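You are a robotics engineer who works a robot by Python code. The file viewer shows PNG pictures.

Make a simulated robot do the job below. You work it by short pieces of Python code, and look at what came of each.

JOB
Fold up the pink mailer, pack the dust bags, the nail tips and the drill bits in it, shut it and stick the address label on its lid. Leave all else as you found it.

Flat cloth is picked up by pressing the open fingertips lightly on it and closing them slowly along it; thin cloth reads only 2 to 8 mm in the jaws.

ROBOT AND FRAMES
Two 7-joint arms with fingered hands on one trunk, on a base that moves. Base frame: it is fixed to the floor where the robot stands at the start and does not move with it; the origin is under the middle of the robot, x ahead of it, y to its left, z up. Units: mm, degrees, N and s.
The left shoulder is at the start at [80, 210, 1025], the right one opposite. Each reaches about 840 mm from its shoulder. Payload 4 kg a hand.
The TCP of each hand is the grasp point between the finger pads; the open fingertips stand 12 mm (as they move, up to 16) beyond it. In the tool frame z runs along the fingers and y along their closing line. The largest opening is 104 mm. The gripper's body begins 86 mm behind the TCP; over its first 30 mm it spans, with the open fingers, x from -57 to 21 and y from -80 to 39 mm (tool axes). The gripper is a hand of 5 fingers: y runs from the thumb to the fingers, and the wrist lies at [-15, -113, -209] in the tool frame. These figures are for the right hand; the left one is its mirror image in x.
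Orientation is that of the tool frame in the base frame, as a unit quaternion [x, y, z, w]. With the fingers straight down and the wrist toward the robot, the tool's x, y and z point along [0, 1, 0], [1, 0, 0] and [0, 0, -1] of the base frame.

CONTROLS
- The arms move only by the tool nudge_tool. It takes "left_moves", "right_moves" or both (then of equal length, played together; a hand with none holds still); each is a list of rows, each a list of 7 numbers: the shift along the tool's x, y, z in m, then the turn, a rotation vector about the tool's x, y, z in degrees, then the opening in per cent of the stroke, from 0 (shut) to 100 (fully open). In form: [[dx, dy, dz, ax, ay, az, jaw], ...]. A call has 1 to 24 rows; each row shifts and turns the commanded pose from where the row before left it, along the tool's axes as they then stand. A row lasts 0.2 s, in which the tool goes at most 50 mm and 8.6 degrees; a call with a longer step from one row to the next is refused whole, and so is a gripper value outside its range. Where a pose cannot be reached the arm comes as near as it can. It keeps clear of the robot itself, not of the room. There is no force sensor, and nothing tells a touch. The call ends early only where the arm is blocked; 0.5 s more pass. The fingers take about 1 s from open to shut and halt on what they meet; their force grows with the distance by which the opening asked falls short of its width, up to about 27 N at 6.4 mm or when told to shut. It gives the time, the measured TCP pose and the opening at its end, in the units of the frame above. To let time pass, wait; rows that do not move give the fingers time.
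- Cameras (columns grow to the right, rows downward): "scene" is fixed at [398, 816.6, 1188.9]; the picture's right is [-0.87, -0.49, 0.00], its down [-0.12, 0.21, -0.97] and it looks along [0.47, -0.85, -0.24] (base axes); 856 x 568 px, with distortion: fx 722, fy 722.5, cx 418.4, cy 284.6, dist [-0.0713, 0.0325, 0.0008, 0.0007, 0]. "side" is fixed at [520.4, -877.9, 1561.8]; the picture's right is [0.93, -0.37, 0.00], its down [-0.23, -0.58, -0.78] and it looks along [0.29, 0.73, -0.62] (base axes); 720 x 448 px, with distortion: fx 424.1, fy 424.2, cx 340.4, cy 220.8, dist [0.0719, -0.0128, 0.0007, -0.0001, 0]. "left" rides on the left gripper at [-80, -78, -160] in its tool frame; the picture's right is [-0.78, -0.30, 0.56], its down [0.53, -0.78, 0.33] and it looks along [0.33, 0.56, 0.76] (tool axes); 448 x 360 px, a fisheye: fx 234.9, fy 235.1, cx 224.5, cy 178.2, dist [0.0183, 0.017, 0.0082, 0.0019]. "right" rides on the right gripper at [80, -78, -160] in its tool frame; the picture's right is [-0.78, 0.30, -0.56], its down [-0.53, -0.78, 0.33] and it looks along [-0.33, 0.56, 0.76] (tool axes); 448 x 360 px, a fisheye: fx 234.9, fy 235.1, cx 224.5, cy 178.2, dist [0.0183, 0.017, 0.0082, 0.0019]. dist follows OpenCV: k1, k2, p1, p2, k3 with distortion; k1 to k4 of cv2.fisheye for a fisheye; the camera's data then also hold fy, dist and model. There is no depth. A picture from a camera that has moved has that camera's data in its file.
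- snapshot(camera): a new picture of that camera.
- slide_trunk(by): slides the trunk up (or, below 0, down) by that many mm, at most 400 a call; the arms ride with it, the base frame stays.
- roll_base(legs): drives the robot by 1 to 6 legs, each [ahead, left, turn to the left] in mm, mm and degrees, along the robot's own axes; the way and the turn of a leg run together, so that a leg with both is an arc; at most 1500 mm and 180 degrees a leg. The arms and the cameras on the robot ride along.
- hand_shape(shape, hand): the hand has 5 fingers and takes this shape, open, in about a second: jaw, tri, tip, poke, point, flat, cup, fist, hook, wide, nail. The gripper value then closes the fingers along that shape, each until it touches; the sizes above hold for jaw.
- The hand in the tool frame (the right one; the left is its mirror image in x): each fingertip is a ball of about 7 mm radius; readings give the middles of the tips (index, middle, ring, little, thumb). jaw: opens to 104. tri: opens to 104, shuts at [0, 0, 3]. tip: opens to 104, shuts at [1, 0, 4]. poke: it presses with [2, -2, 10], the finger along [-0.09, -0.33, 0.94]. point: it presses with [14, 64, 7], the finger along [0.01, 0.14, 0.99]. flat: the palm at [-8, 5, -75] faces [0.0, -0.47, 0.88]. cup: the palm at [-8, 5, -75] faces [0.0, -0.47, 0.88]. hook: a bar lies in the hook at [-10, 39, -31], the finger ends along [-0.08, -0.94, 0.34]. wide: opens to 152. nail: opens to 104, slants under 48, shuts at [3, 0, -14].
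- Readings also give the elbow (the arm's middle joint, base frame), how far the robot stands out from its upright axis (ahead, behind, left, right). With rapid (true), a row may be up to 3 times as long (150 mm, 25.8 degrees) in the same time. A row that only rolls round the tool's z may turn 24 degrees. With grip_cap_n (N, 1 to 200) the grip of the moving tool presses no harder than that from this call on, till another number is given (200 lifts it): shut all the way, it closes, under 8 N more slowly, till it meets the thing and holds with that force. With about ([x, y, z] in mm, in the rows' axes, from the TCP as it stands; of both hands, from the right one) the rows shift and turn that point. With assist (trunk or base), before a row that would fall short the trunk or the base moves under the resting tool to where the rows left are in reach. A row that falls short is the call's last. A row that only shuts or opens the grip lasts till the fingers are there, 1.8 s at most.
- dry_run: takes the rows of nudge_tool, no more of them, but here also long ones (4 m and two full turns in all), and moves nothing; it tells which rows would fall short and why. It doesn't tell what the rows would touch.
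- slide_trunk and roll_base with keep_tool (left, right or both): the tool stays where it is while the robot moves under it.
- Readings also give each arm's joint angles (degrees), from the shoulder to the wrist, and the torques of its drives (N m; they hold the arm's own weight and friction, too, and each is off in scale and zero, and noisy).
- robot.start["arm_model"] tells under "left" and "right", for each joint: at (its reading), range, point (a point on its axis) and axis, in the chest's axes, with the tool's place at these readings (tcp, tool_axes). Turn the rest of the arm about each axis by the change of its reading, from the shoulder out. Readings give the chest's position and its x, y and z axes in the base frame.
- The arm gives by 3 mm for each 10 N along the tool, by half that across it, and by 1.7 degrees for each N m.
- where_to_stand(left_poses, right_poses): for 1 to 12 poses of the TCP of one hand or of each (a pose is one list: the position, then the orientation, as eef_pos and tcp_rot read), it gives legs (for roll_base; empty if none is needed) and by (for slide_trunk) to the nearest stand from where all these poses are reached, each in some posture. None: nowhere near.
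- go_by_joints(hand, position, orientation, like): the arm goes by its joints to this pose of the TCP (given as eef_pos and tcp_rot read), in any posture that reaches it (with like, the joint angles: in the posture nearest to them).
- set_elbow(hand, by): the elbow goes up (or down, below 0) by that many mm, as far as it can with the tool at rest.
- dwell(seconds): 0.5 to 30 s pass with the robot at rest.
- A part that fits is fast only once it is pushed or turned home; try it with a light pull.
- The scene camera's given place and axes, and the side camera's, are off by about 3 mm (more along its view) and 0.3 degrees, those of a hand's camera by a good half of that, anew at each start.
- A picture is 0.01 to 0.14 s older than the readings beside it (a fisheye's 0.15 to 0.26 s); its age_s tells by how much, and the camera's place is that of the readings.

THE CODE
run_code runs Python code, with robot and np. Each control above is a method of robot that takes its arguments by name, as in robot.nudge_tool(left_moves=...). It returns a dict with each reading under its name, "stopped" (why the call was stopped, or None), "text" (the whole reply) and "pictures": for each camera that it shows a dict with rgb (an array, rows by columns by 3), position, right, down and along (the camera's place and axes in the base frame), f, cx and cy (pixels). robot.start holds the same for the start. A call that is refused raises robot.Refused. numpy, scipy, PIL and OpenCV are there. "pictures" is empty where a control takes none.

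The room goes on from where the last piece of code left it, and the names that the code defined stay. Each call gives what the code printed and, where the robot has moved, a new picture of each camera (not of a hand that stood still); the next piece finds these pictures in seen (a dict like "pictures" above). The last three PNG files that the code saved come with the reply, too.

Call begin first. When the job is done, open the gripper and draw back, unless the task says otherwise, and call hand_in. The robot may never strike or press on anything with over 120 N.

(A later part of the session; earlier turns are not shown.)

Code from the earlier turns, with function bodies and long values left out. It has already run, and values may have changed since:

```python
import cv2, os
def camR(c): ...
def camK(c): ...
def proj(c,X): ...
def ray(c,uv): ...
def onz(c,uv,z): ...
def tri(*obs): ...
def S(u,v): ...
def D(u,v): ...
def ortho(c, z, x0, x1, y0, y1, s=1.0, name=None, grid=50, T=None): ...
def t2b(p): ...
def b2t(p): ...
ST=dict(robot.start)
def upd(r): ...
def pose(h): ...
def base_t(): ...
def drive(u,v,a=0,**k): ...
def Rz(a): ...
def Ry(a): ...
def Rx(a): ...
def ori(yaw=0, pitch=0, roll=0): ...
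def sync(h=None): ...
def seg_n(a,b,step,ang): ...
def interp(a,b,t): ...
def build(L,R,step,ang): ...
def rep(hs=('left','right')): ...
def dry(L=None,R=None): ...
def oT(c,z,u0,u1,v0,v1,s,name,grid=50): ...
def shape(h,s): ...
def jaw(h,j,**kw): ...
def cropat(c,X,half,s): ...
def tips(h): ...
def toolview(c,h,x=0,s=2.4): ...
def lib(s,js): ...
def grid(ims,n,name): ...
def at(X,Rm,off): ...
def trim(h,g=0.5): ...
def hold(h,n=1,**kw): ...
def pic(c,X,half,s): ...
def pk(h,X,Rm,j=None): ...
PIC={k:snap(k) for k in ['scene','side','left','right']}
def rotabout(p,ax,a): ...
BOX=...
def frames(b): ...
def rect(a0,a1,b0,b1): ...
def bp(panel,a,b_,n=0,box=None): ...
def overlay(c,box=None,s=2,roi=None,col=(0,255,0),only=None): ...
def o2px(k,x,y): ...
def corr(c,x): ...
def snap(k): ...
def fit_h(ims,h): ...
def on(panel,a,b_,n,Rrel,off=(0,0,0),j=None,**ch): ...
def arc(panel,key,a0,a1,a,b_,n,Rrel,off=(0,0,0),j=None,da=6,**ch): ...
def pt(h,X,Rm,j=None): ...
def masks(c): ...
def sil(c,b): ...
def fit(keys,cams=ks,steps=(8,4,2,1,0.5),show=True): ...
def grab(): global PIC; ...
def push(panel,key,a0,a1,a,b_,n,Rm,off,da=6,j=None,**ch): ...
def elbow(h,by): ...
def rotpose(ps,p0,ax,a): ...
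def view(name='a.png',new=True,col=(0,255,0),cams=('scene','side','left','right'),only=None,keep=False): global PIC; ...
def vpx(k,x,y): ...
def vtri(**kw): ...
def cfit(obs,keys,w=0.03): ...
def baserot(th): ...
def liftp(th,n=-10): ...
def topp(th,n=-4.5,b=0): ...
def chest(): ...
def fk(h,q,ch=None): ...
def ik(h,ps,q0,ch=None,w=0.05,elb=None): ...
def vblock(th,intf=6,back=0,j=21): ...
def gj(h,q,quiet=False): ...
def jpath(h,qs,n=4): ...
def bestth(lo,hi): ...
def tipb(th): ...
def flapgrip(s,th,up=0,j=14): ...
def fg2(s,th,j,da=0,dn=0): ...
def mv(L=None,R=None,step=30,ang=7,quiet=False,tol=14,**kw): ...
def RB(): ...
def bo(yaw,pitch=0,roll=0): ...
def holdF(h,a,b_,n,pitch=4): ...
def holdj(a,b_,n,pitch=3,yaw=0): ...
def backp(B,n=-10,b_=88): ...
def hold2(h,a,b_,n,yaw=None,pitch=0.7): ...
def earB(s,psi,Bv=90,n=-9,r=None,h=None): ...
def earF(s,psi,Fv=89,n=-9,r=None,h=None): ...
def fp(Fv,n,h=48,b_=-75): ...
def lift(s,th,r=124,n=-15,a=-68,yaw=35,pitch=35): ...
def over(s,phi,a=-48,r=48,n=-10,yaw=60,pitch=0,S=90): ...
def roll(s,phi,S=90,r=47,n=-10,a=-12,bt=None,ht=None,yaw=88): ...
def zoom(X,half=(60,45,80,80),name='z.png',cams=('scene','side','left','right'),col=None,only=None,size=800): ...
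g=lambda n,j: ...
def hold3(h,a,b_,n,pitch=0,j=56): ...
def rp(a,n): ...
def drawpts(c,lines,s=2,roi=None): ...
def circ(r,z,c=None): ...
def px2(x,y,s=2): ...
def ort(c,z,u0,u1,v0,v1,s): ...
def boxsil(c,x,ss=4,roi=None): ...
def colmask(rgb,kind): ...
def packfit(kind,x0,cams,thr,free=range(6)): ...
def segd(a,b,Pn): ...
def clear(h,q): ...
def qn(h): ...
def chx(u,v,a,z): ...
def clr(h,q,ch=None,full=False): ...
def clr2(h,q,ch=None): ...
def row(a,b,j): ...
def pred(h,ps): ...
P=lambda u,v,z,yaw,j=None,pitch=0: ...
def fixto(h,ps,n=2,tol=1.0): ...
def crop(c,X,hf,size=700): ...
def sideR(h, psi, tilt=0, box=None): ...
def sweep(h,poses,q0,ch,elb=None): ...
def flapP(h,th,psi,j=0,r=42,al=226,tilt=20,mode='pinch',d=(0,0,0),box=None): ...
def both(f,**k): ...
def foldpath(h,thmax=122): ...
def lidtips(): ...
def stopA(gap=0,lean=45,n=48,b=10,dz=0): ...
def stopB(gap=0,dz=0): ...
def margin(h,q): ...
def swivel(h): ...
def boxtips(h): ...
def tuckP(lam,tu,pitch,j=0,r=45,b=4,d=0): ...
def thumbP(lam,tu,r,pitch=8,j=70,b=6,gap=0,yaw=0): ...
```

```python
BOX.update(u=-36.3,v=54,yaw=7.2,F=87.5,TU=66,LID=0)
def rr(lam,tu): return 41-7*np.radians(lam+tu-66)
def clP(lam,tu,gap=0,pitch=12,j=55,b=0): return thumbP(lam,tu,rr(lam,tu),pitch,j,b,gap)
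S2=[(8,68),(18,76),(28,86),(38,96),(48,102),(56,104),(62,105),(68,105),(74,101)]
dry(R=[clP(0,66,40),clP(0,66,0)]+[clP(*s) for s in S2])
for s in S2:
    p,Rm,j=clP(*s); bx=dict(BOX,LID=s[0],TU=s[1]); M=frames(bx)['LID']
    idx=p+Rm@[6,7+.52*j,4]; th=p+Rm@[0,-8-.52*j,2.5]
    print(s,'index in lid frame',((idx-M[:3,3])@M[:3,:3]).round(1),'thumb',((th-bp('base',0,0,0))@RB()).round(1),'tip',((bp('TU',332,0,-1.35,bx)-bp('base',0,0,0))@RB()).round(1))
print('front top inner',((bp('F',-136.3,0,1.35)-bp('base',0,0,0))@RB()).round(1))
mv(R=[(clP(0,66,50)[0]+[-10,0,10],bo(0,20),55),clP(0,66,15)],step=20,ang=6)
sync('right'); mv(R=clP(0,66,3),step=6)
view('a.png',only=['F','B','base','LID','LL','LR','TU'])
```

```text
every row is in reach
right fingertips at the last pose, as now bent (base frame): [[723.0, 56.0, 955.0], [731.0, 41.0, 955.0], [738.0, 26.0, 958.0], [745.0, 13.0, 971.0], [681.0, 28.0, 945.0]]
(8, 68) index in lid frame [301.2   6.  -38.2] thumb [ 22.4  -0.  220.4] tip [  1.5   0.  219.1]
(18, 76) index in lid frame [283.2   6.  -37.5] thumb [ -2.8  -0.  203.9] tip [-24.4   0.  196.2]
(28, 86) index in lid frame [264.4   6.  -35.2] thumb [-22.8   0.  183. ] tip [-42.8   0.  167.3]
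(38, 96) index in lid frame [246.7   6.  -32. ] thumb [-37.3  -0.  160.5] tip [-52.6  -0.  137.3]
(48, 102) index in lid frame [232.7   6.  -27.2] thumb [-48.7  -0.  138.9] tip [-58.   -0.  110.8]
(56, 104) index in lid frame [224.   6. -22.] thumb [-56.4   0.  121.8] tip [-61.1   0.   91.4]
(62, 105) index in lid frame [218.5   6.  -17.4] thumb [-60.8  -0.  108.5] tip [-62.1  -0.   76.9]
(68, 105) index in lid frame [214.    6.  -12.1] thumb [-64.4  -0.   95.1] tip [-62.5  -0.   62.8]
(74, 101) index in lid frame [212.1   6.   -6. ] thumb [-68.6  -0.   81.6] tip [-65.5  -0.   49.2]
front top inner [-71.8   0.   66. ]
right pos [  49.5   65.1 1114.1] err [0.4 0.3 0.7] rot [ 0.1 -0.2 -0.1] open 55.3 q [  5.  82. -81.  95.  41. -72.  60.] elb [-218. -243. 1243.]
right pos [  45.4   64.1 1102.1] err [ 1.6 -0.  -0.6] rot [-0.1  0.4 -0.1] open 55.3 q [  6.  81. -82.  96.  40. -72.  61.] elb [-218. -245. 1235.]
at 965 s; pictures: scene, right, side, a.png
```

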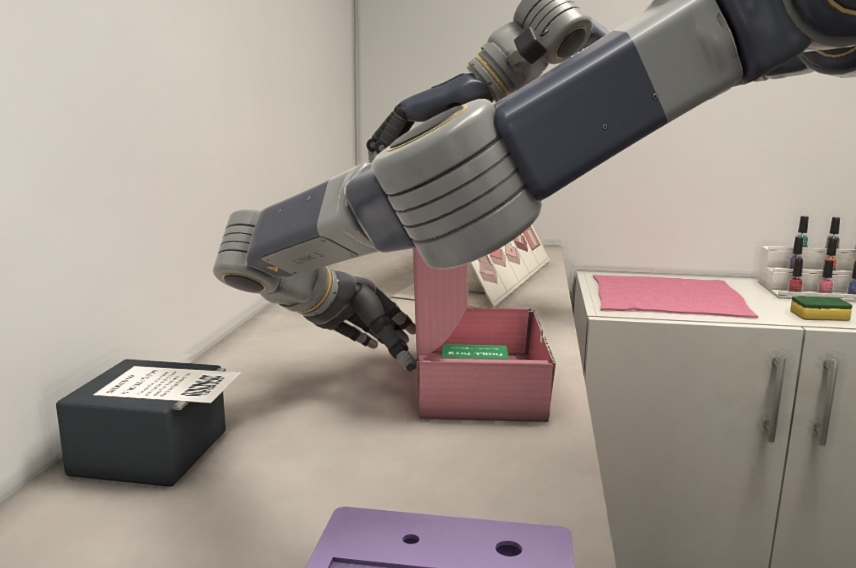

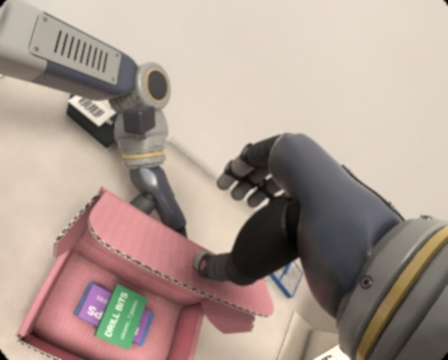

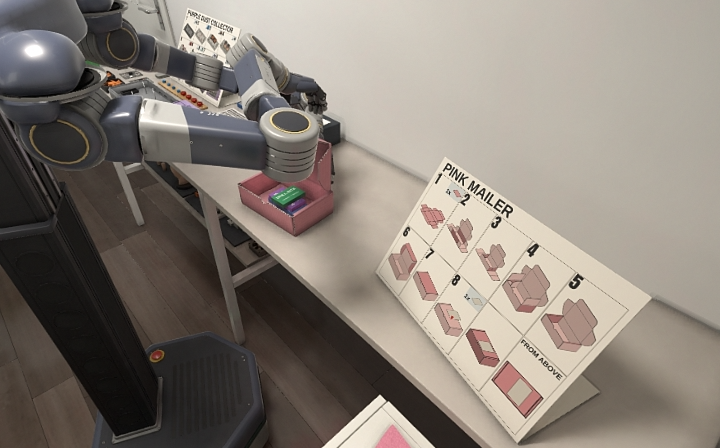

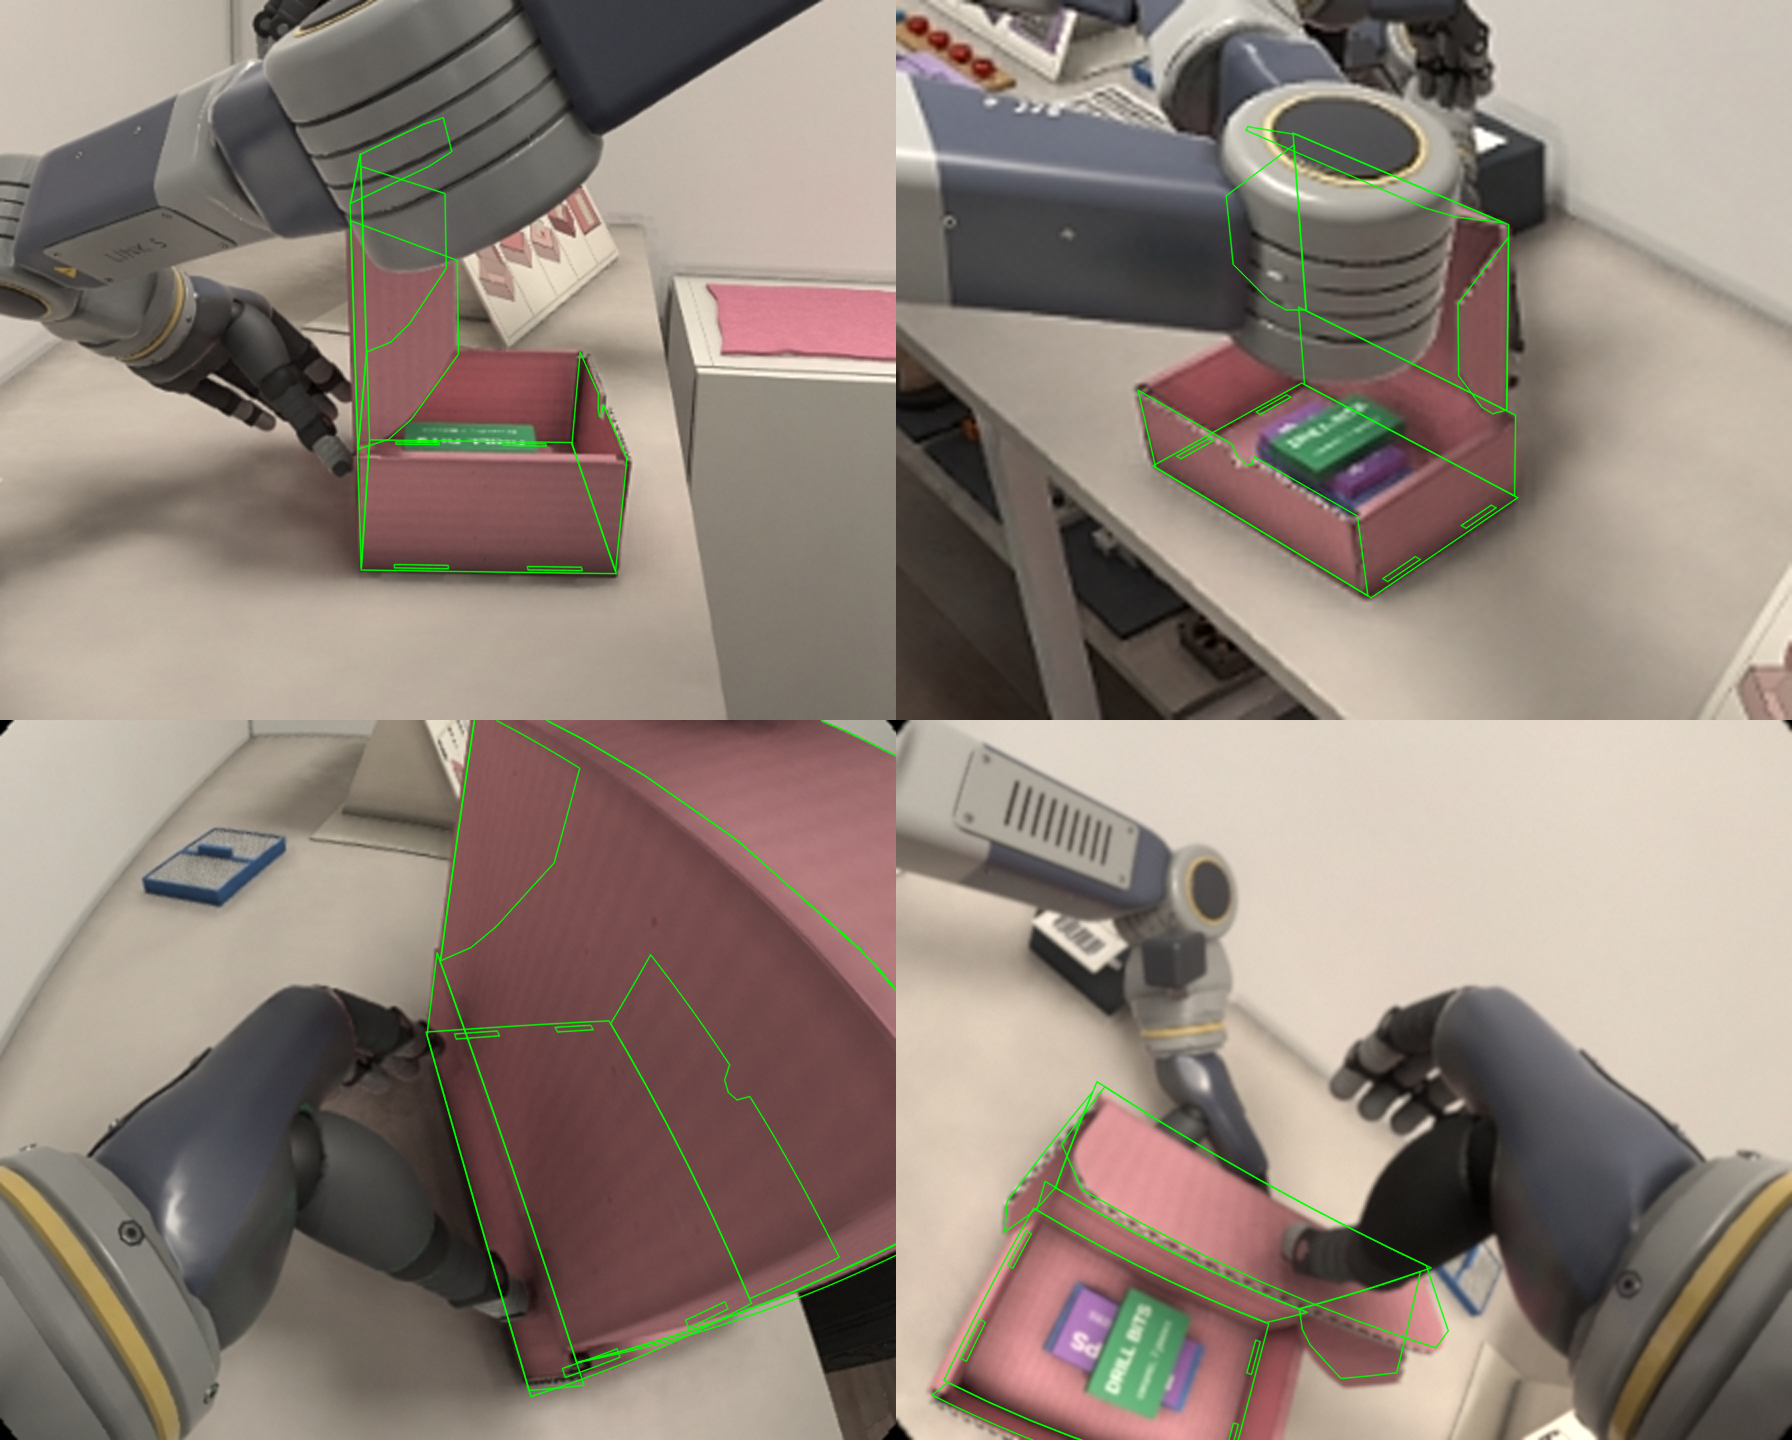

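```python
mv(R=[clP(*s) for s in [(0,68),(8,72),(18,79),(28,87),(36,94)]],step=6,ang=3)
grab(); BOX.update(LID=35,TU=90); fit(['LID','TU'],steps=(4,2,1,0.5))
print(boxtips('left')); print(boxtips('right'))
view('a.png',new=False,only=['F','B','base','LID','LL','LR','TU'])
zoom(bp('base',50,100,70),half=(60,45,80,80),col=None)
```

```text
right pos [ -37.    54.2 1037.5] err [-1.2  0.2  0.1] rot [-0.1  0.6 -0.1] open 56.2 q [ 14.  72. -94. 113.  27. -75.  71.] elb [-256. -270. 1199.]
{'LID': 29.0, 'TU': 92.0}
[[82.5, -48.3, 51.9], [94.6, -47.0, 39.7], [108.7, -46.8, 31.5], [133.5, -42.9, 33.0], [81.1, 71.9, 48.6]]
[[35.3, 6.0, 177.3], [34.5, -10.9, 178.3], [35.3, -28.0, 181.5], [33.9, -43.5, 195.3], [-36.7, -0.8, 165.3]]
at 969 s; pictures: scene, right, side, a.png, z.png
```

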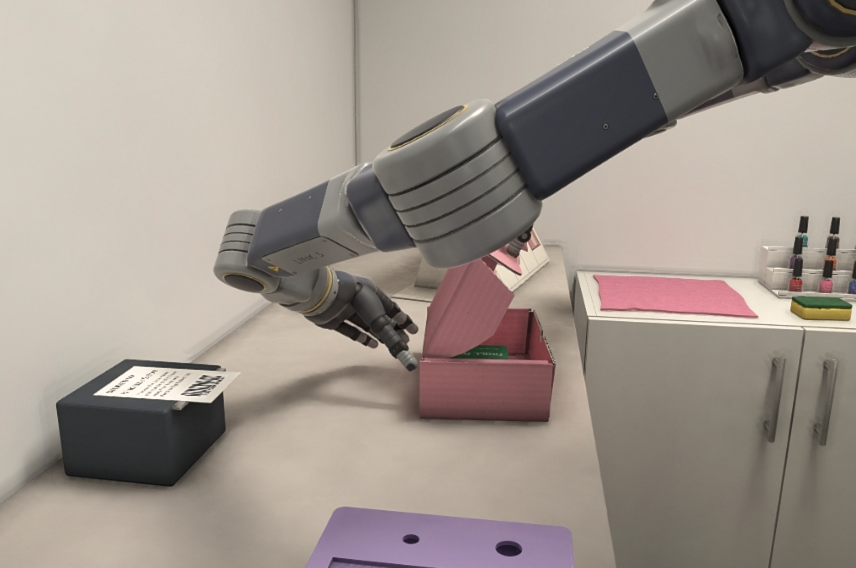

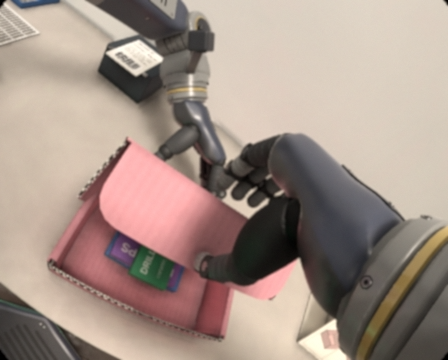

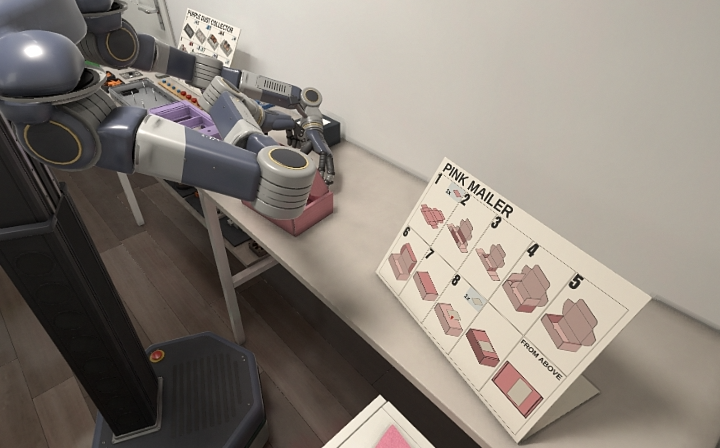

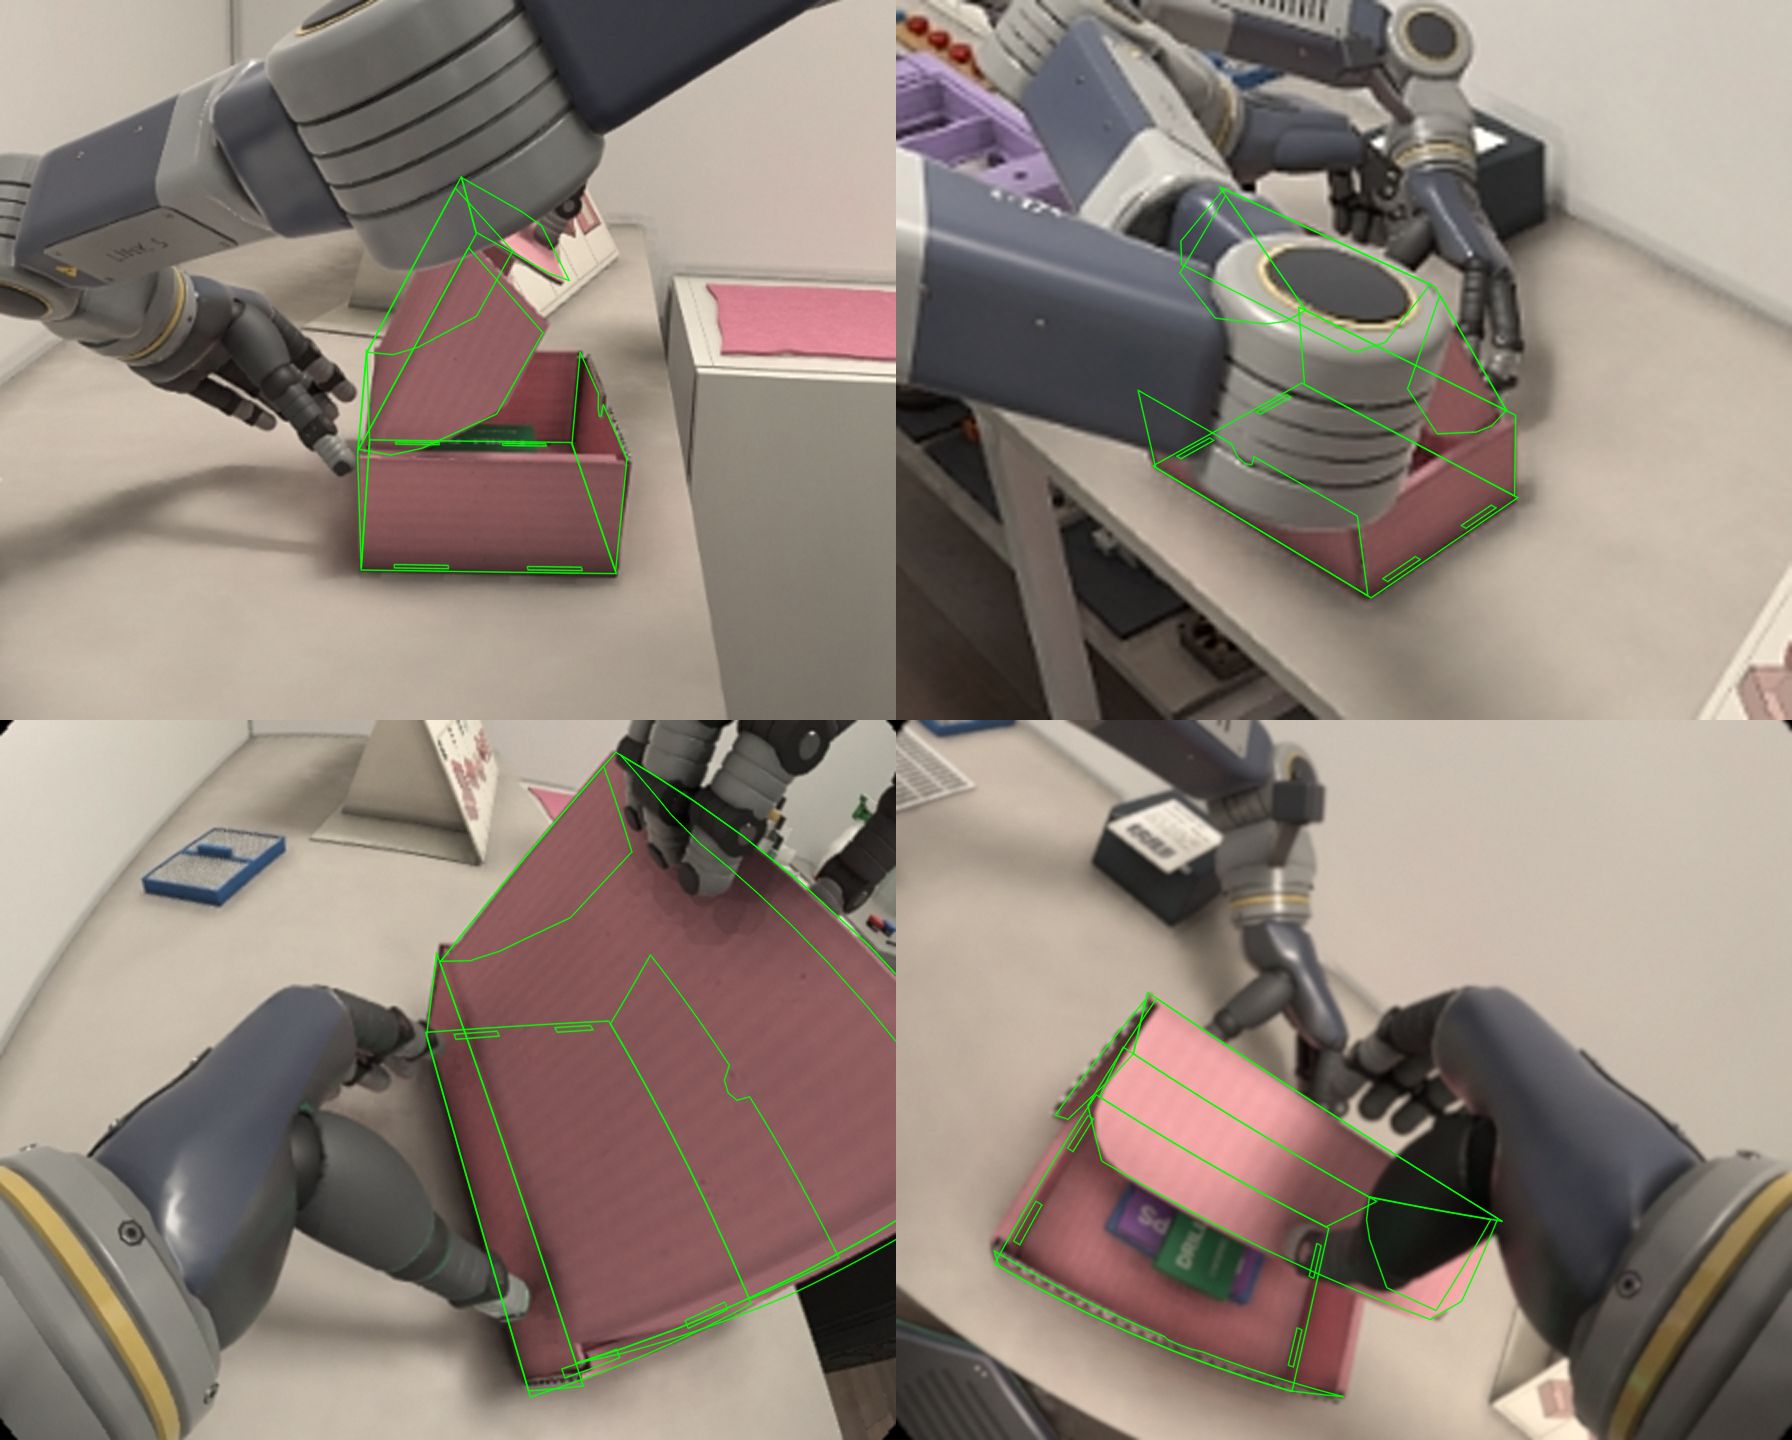

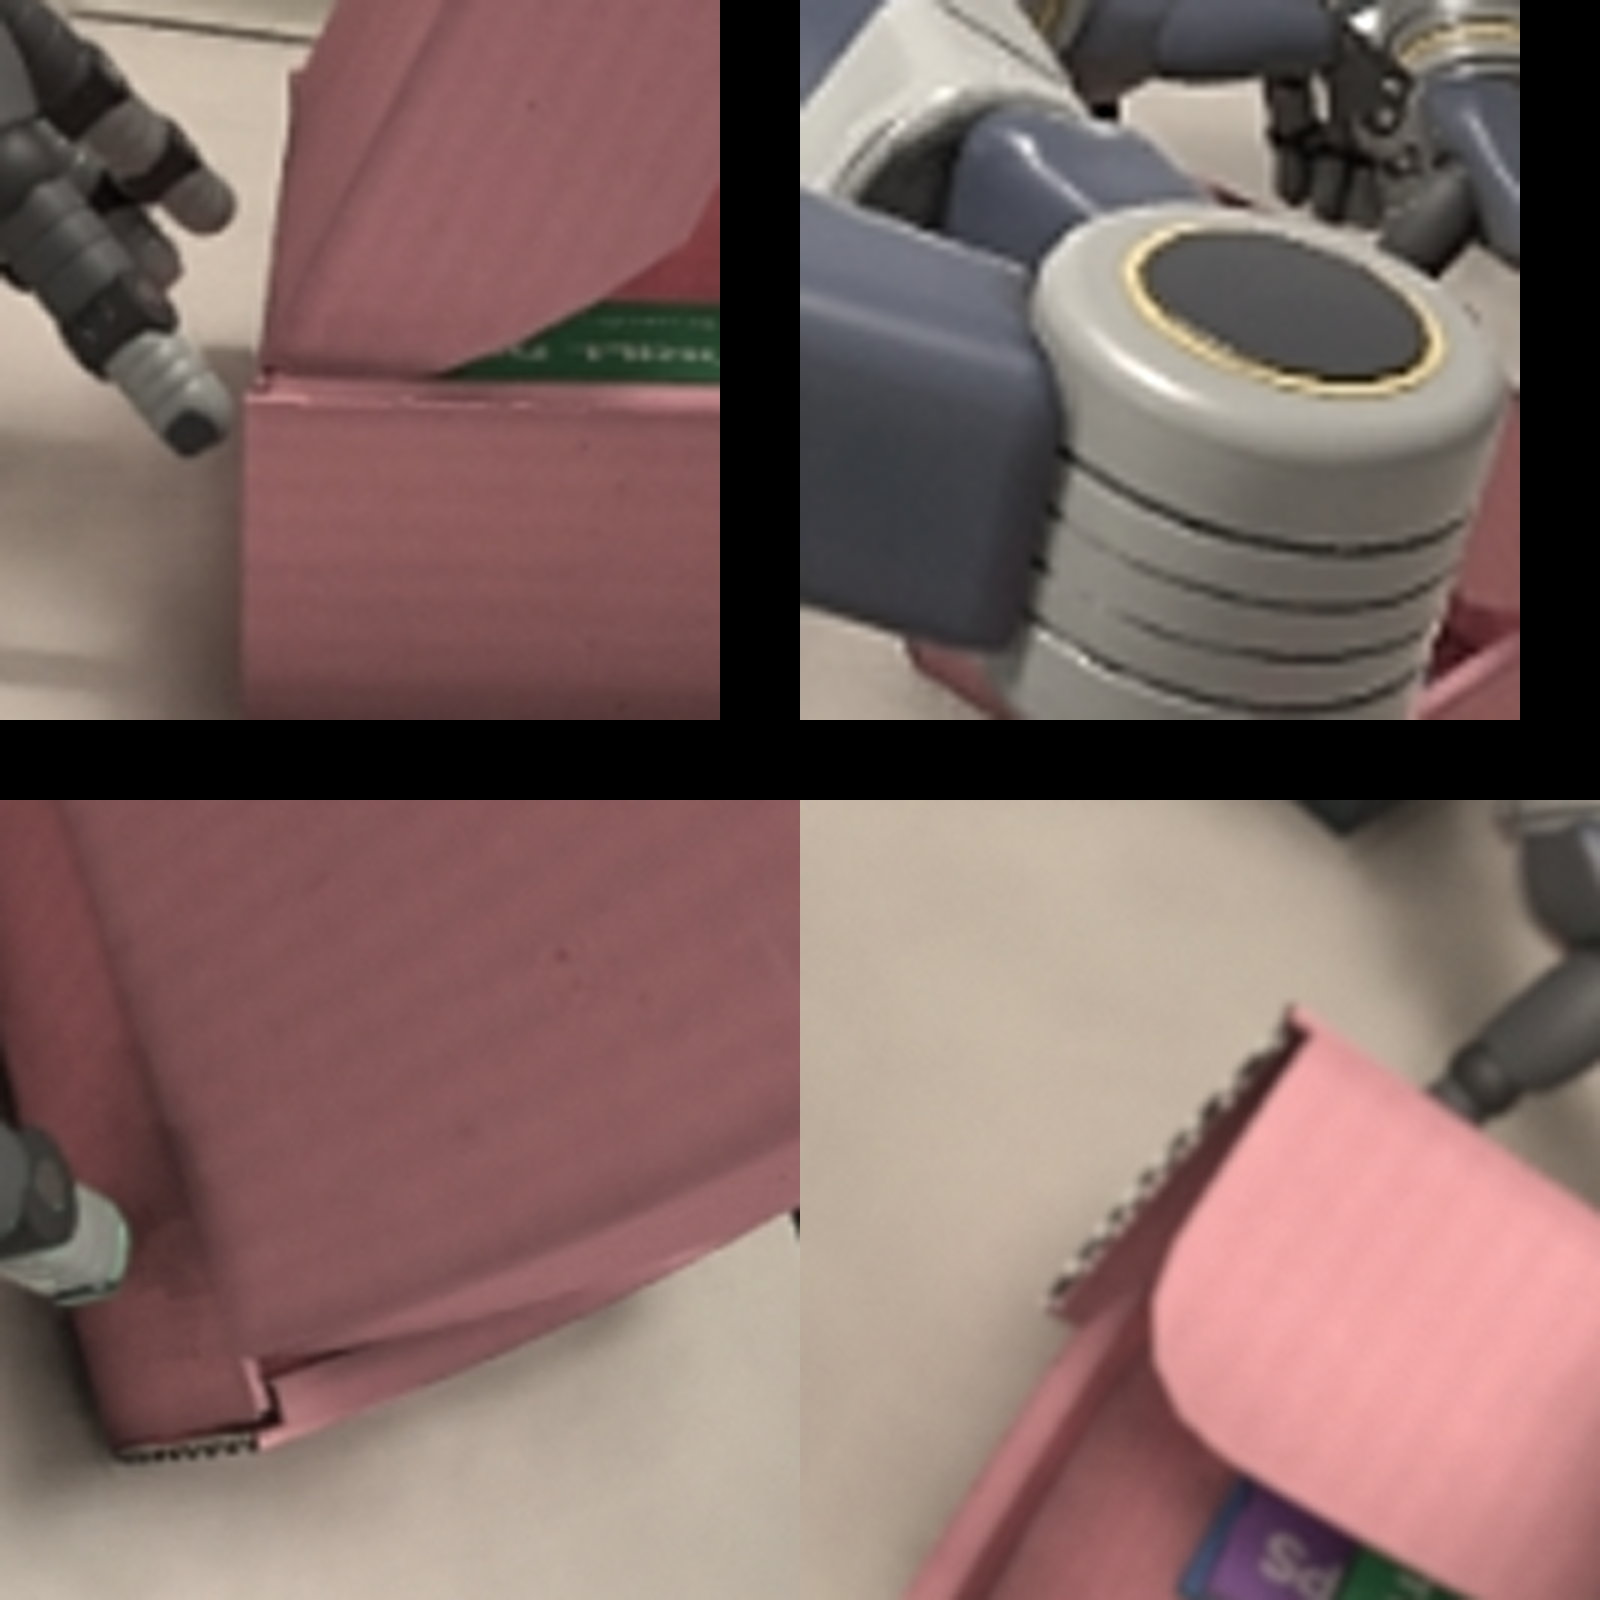

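```python
def inpanel(h,pn,bx=None):
    M=frames(bx or BOX)[pn]; return ((tips(h)-M[:3,3])@M[:3,:3]).round(1)
print('thumb on tuck',inpanel('right','TU')[4]-[272.5,0,0],'index on lid',inpanel('right','LID')[0])
def cornerP(lam,tu,r,al,gT=0,gI=0,b=0):
    bx=dict(BOX,LID=lam,TU=tu)
    T=bp('TU',272.5+r,b,-8.35-gT,bx); I=bp('LID',al,b,-8.35-gI,bx)
    v=RB().T@(I-T); d=np.hypot(v[0],v[2]); j=(d-15.6)/1.04
    pitch=np.degrees(np.arctan2(v[2],v[0]))+np.degrees(1.5/d)
    Rm=bo(0,pitch); return (at(T,Rm,[0,-8.3-0.52*j,2.5]),Rm,float(j))
for s in [(29,92,50,246),(29,92,36,236),(45,100,36,236),(66,103,36,236),(76,98,36,236)]:
    p,Rm,j=cornerP(*s); print(s,round(j),np.degrees(np.arcsin(Rm[2,1])).round(),p.round())
```

```text
thumb on tuck [52.1 -0.8 -3.8] index on lid [252.5   6.  -17.3]
(29, 92, 50, 246) 50 -1.0 [ -39.   54. 1035.]
(29, 92, 36, 236) 45 -16.0 [ -30.   55. 1033.]
(45, 100, 36, 236) 42 4.0 [ -55.   52. 1009.]
(66, 103, 36, 236) 41 27.0 [-77.  49. 970.]
(76, 98, 36, 236) 43 34.0 [-84.  48. 951.]
at 969 s; pictures: none, as the robot has not moved
```

```python
cP=lambda lam,tu,r=35,al=236,gT=-3.8,gI=-1.5:cornerP(lam,tu,r,al,gT,gI)
mv(R=[cP(29,92,50,250,-4.3,-1),cP(30,92,43,243,-3.8,-1.5),cP(31,92,35,236)],step=4,ang=3)
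grab(); BOX.update(LID=31,TU=92); fit(['LID','TU'],steps=(4,2,1,0.5))
print('thumb on tuck',inpanel('right','TU')[4]-[272.5,0,0],'index on lid',inpanel('right','LID')[0])
view('a.png',new=False,only=['F','B','base','LID','LL','LR','TU'])
```

```text
right pos [ -33.3   55.4 1030.7] err [-0.4  1.   1.6] rot [0.  0.2 0.2] open 41.4 q [  5.  79. -84.  93.  60. -83.  55.] elb [-217. -238. 1220.]
{'LID': 30.5, 'TU': 93.0}
thumb on tuck [36.6  1.1 -6.7] index on lid [238.4   7.1  -4.8]
at 971 s; pictures: scene, right, side, a.png
```

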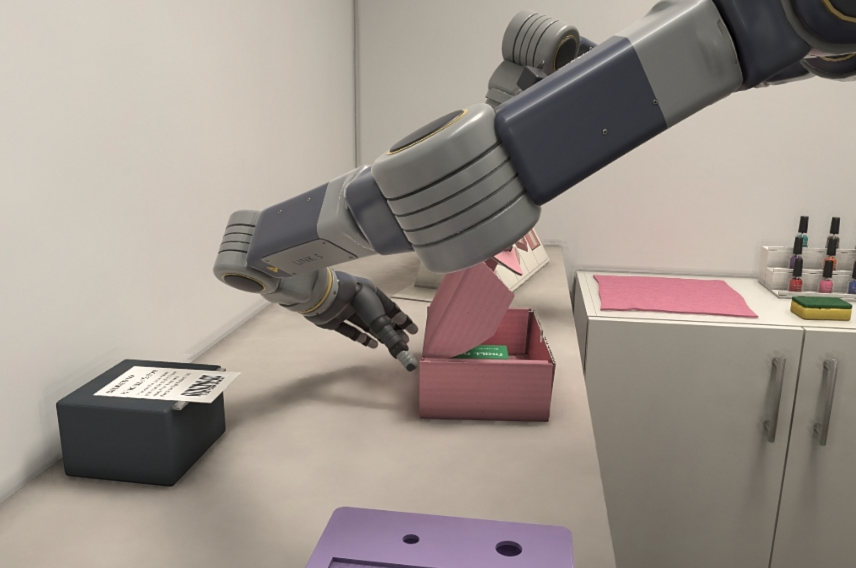

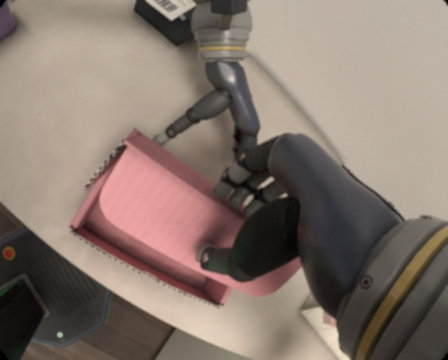

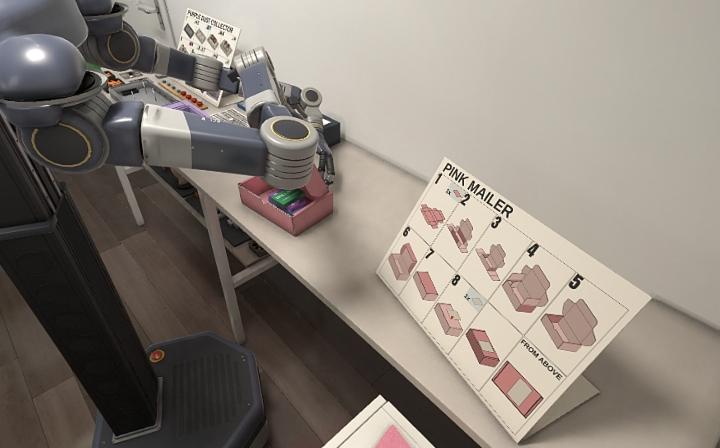

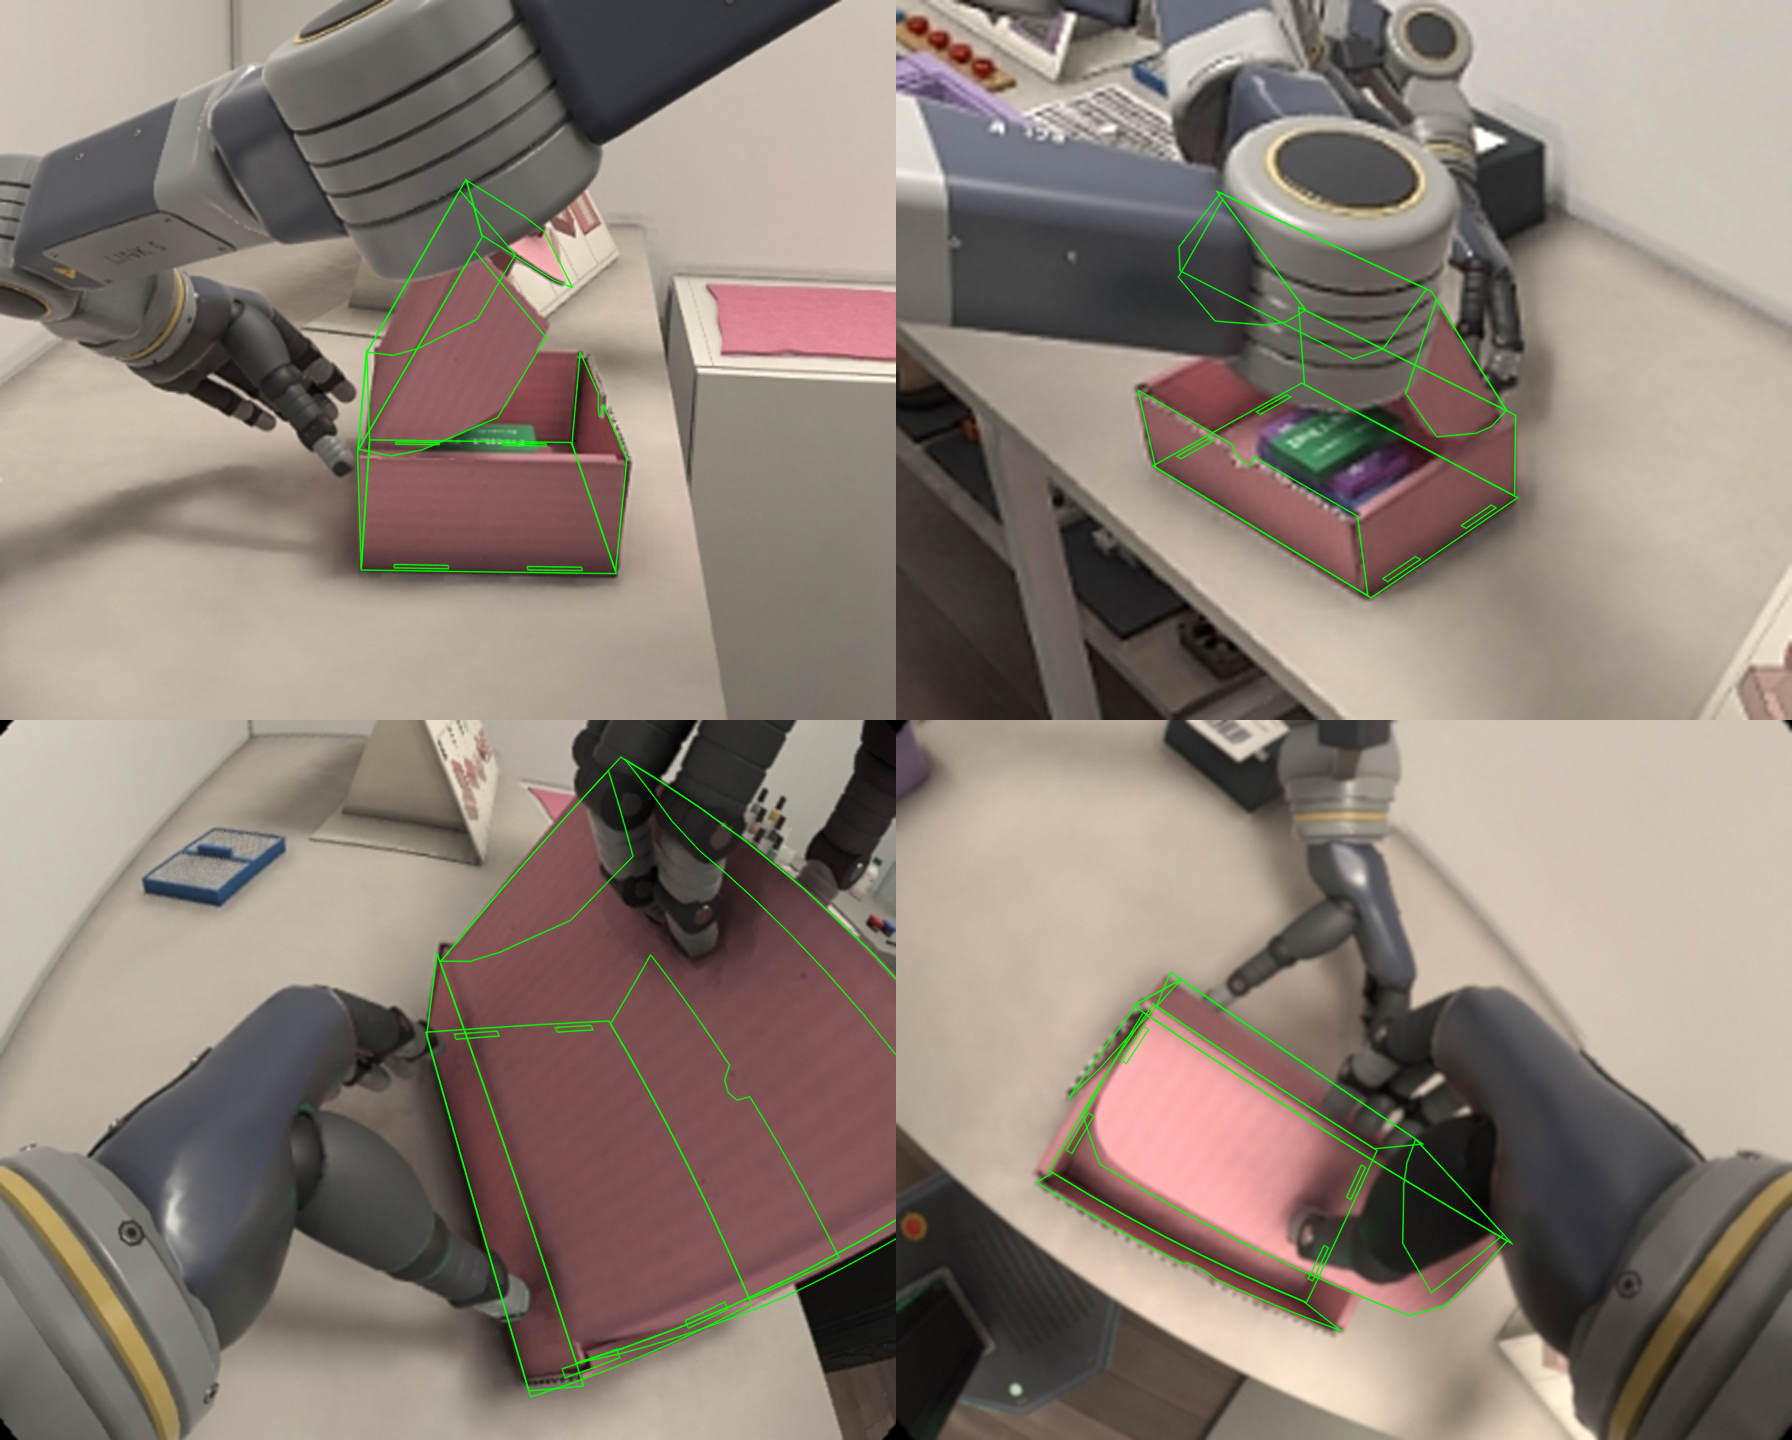

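```python
mv(R=[cP(36,94),cP(42,96)],step=4,ang=3)
grab(); BOX.update(LID=41,TU=95); fit(['LID','TU'],steps=(4,2,1,0.5))
print('thumb on tuck',inpanel('right','TU')[4]-[272.5,0,0],'index on lid',inpanel('right','LID')[0]); print(ST['right_fingertips'])
view('a.png',new=False,only=['F','B','base','LID','LL','LR','TU'])
```

```text
right pos [ -50.7   52.6 1015.1] err [-0.6  0.4  2. ] rot [ 0.  -0.   0.2] open 41.5 q [ 12.  74. -92. 107.  40. -77.  66.] elb [-247. -265. 1201.]
{'LID': 37.0, 'TU': 96.5}
thumb on tuck [45.8  0.3 -3.1] index on lid [237.7   6.    1. ]
[[5.5, 28.1, 4.3], [-11.1, 28.2, 2.8], [-26.8, 26.5, 0.1], [-42.2, 26.3, -11.9], [-0.1, -27.4, 3.3]]
at 973 s; pictures: scene, right, side, a.png
```

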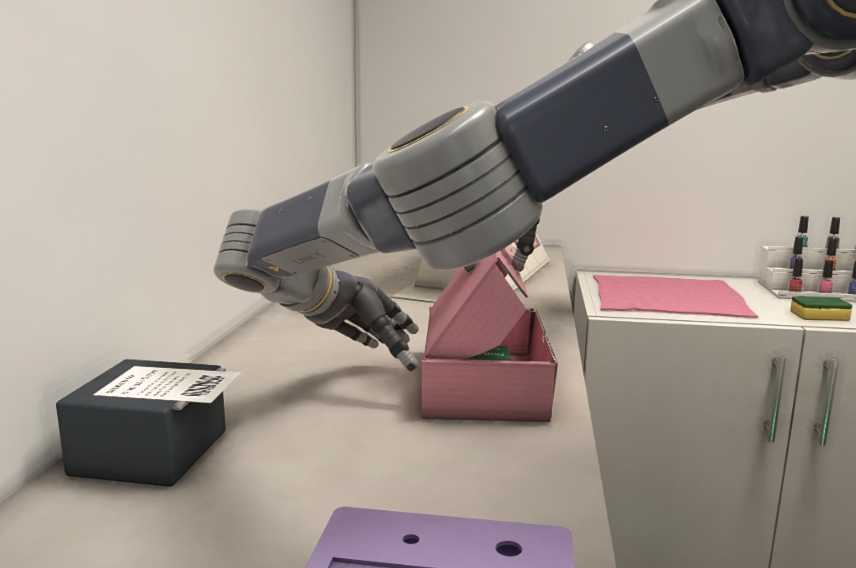

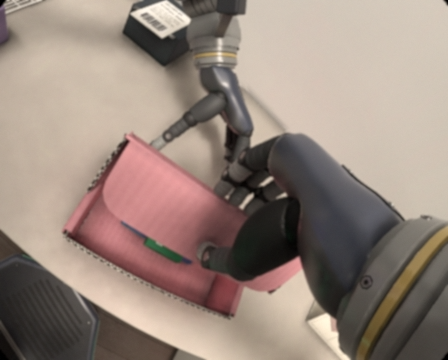

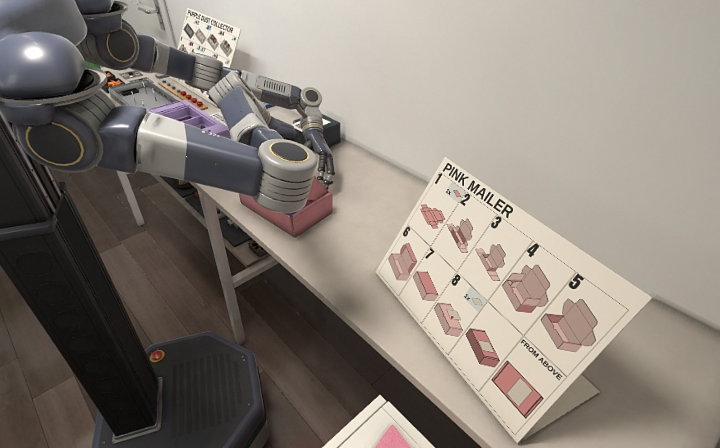

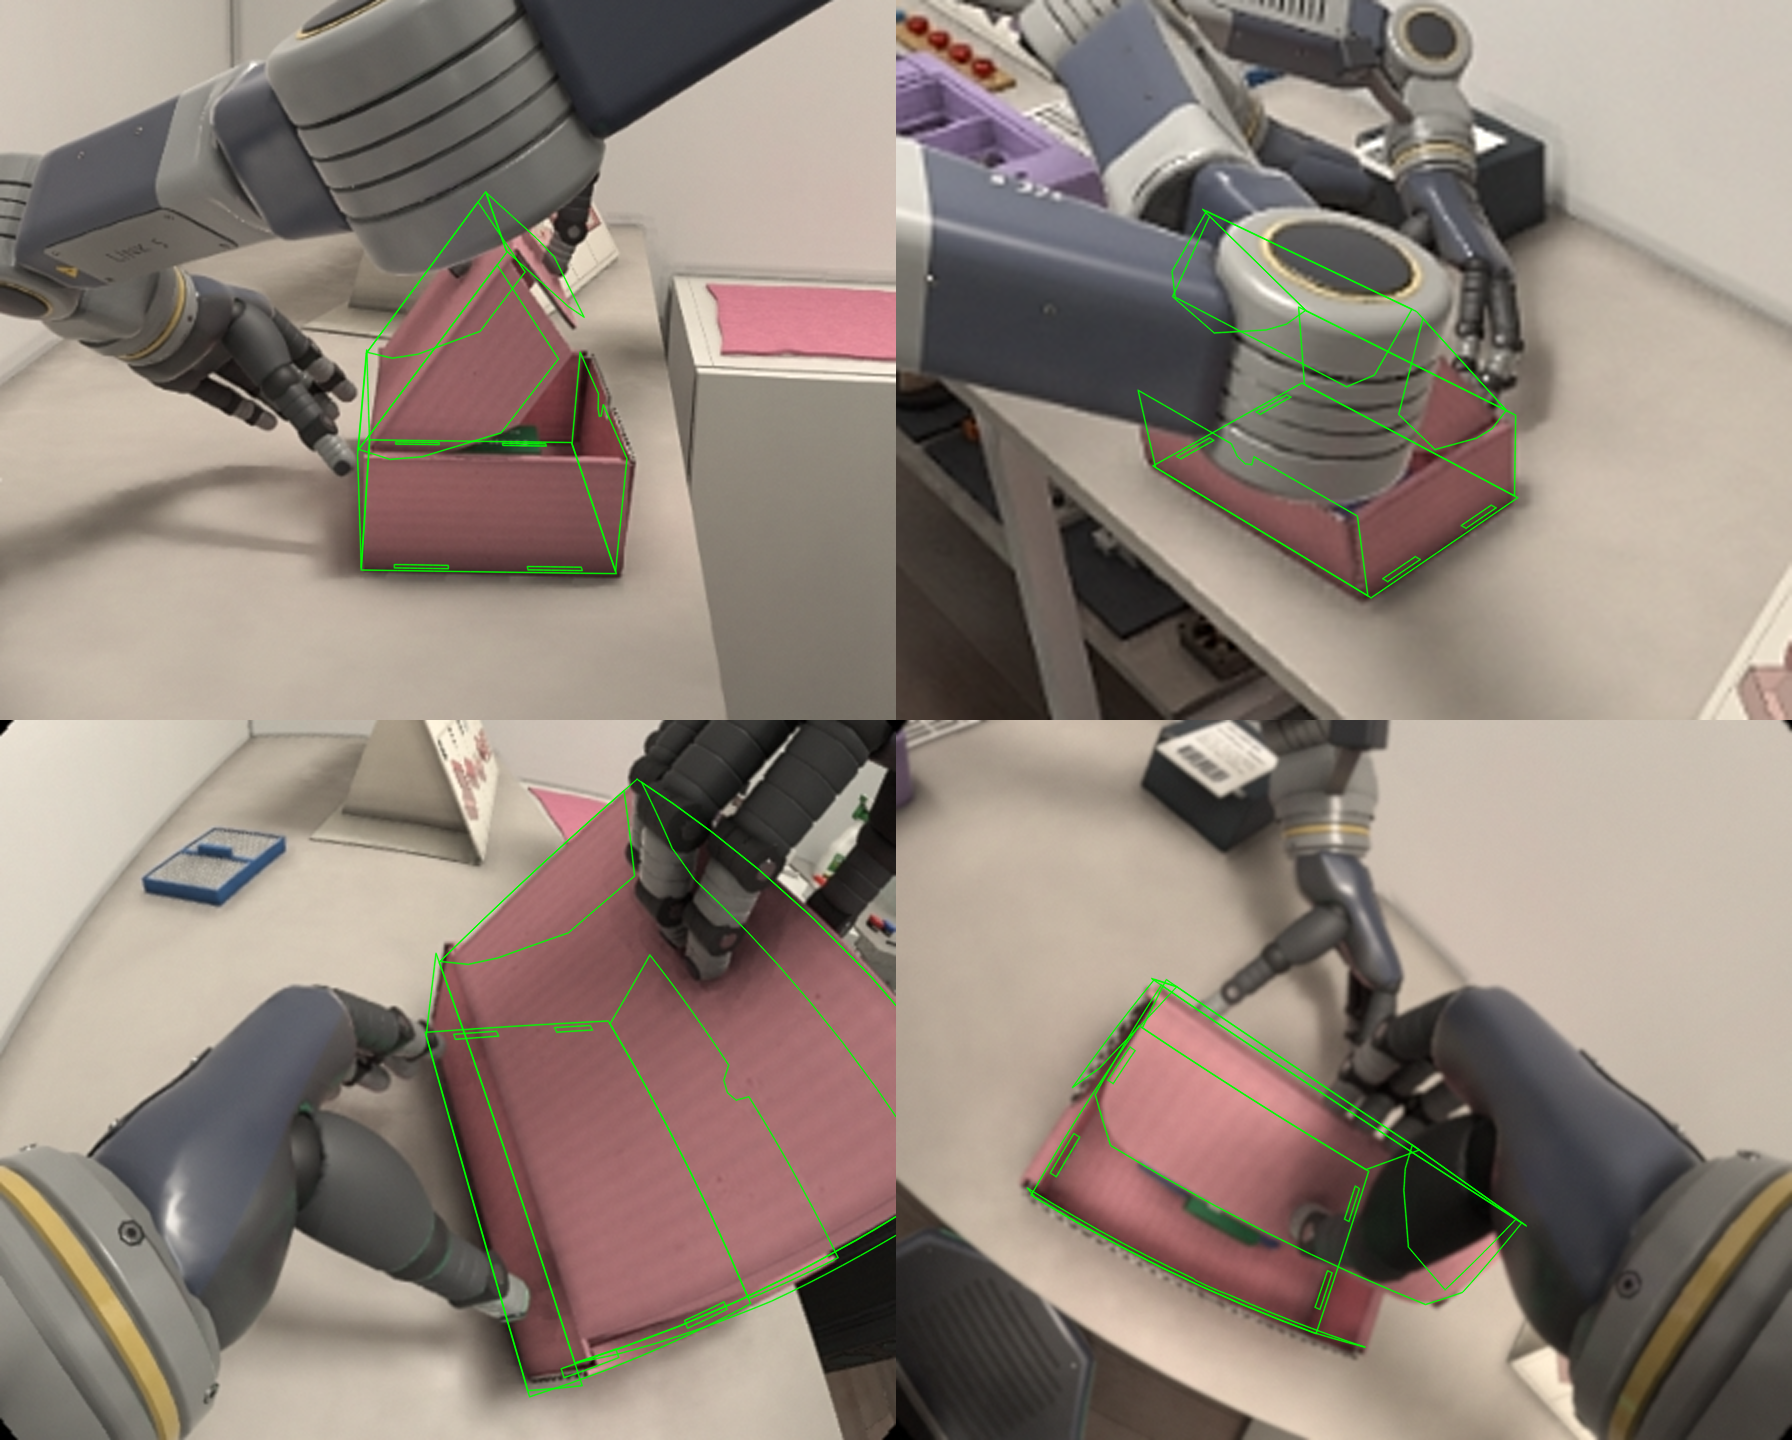

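```python
fit(['u','v','yaw','B','LID','TU','LL','LR'],steps=(2,1,0.5))
print('thumb on tuck',inpanel('right','TU')[4]-[272.5,0,0],'index on lid',inpanel('right','LID')[0])
sc=PIC['scene']['rgb']; 
a1=cv2.resize(sc[215:425,400:580],None,fx=5,fy=5,interpolation=cv2.INTER_CUBIC)
a2=overlay(PIC['scene'],s=5,roi=(400,215,580,425),only=['F','B','base','LID','LL','LR','TU'])
grid([a1,a2],2,'z.png')
a3=cv2.resize(PIC['left']['rgb'][70:360,200:448],None,fx=4,fy=4,interpolation=cv2.INTER_CUBIC)
grid([a3],1,'z2.png')
```

```text
{'u': -40.5, 'v': 51.6, 'yaw': 6.0, 'B': 88.0, 'LID': 36.0, 'TU': 104.5, 'LL': 85.0, 'LR': 84.0}
thumb on tuck [44.5  1.3 -5.9] index on lid [235.3   8.3  -0.8]
at 973 s; pictures: z.png, z2.png
```

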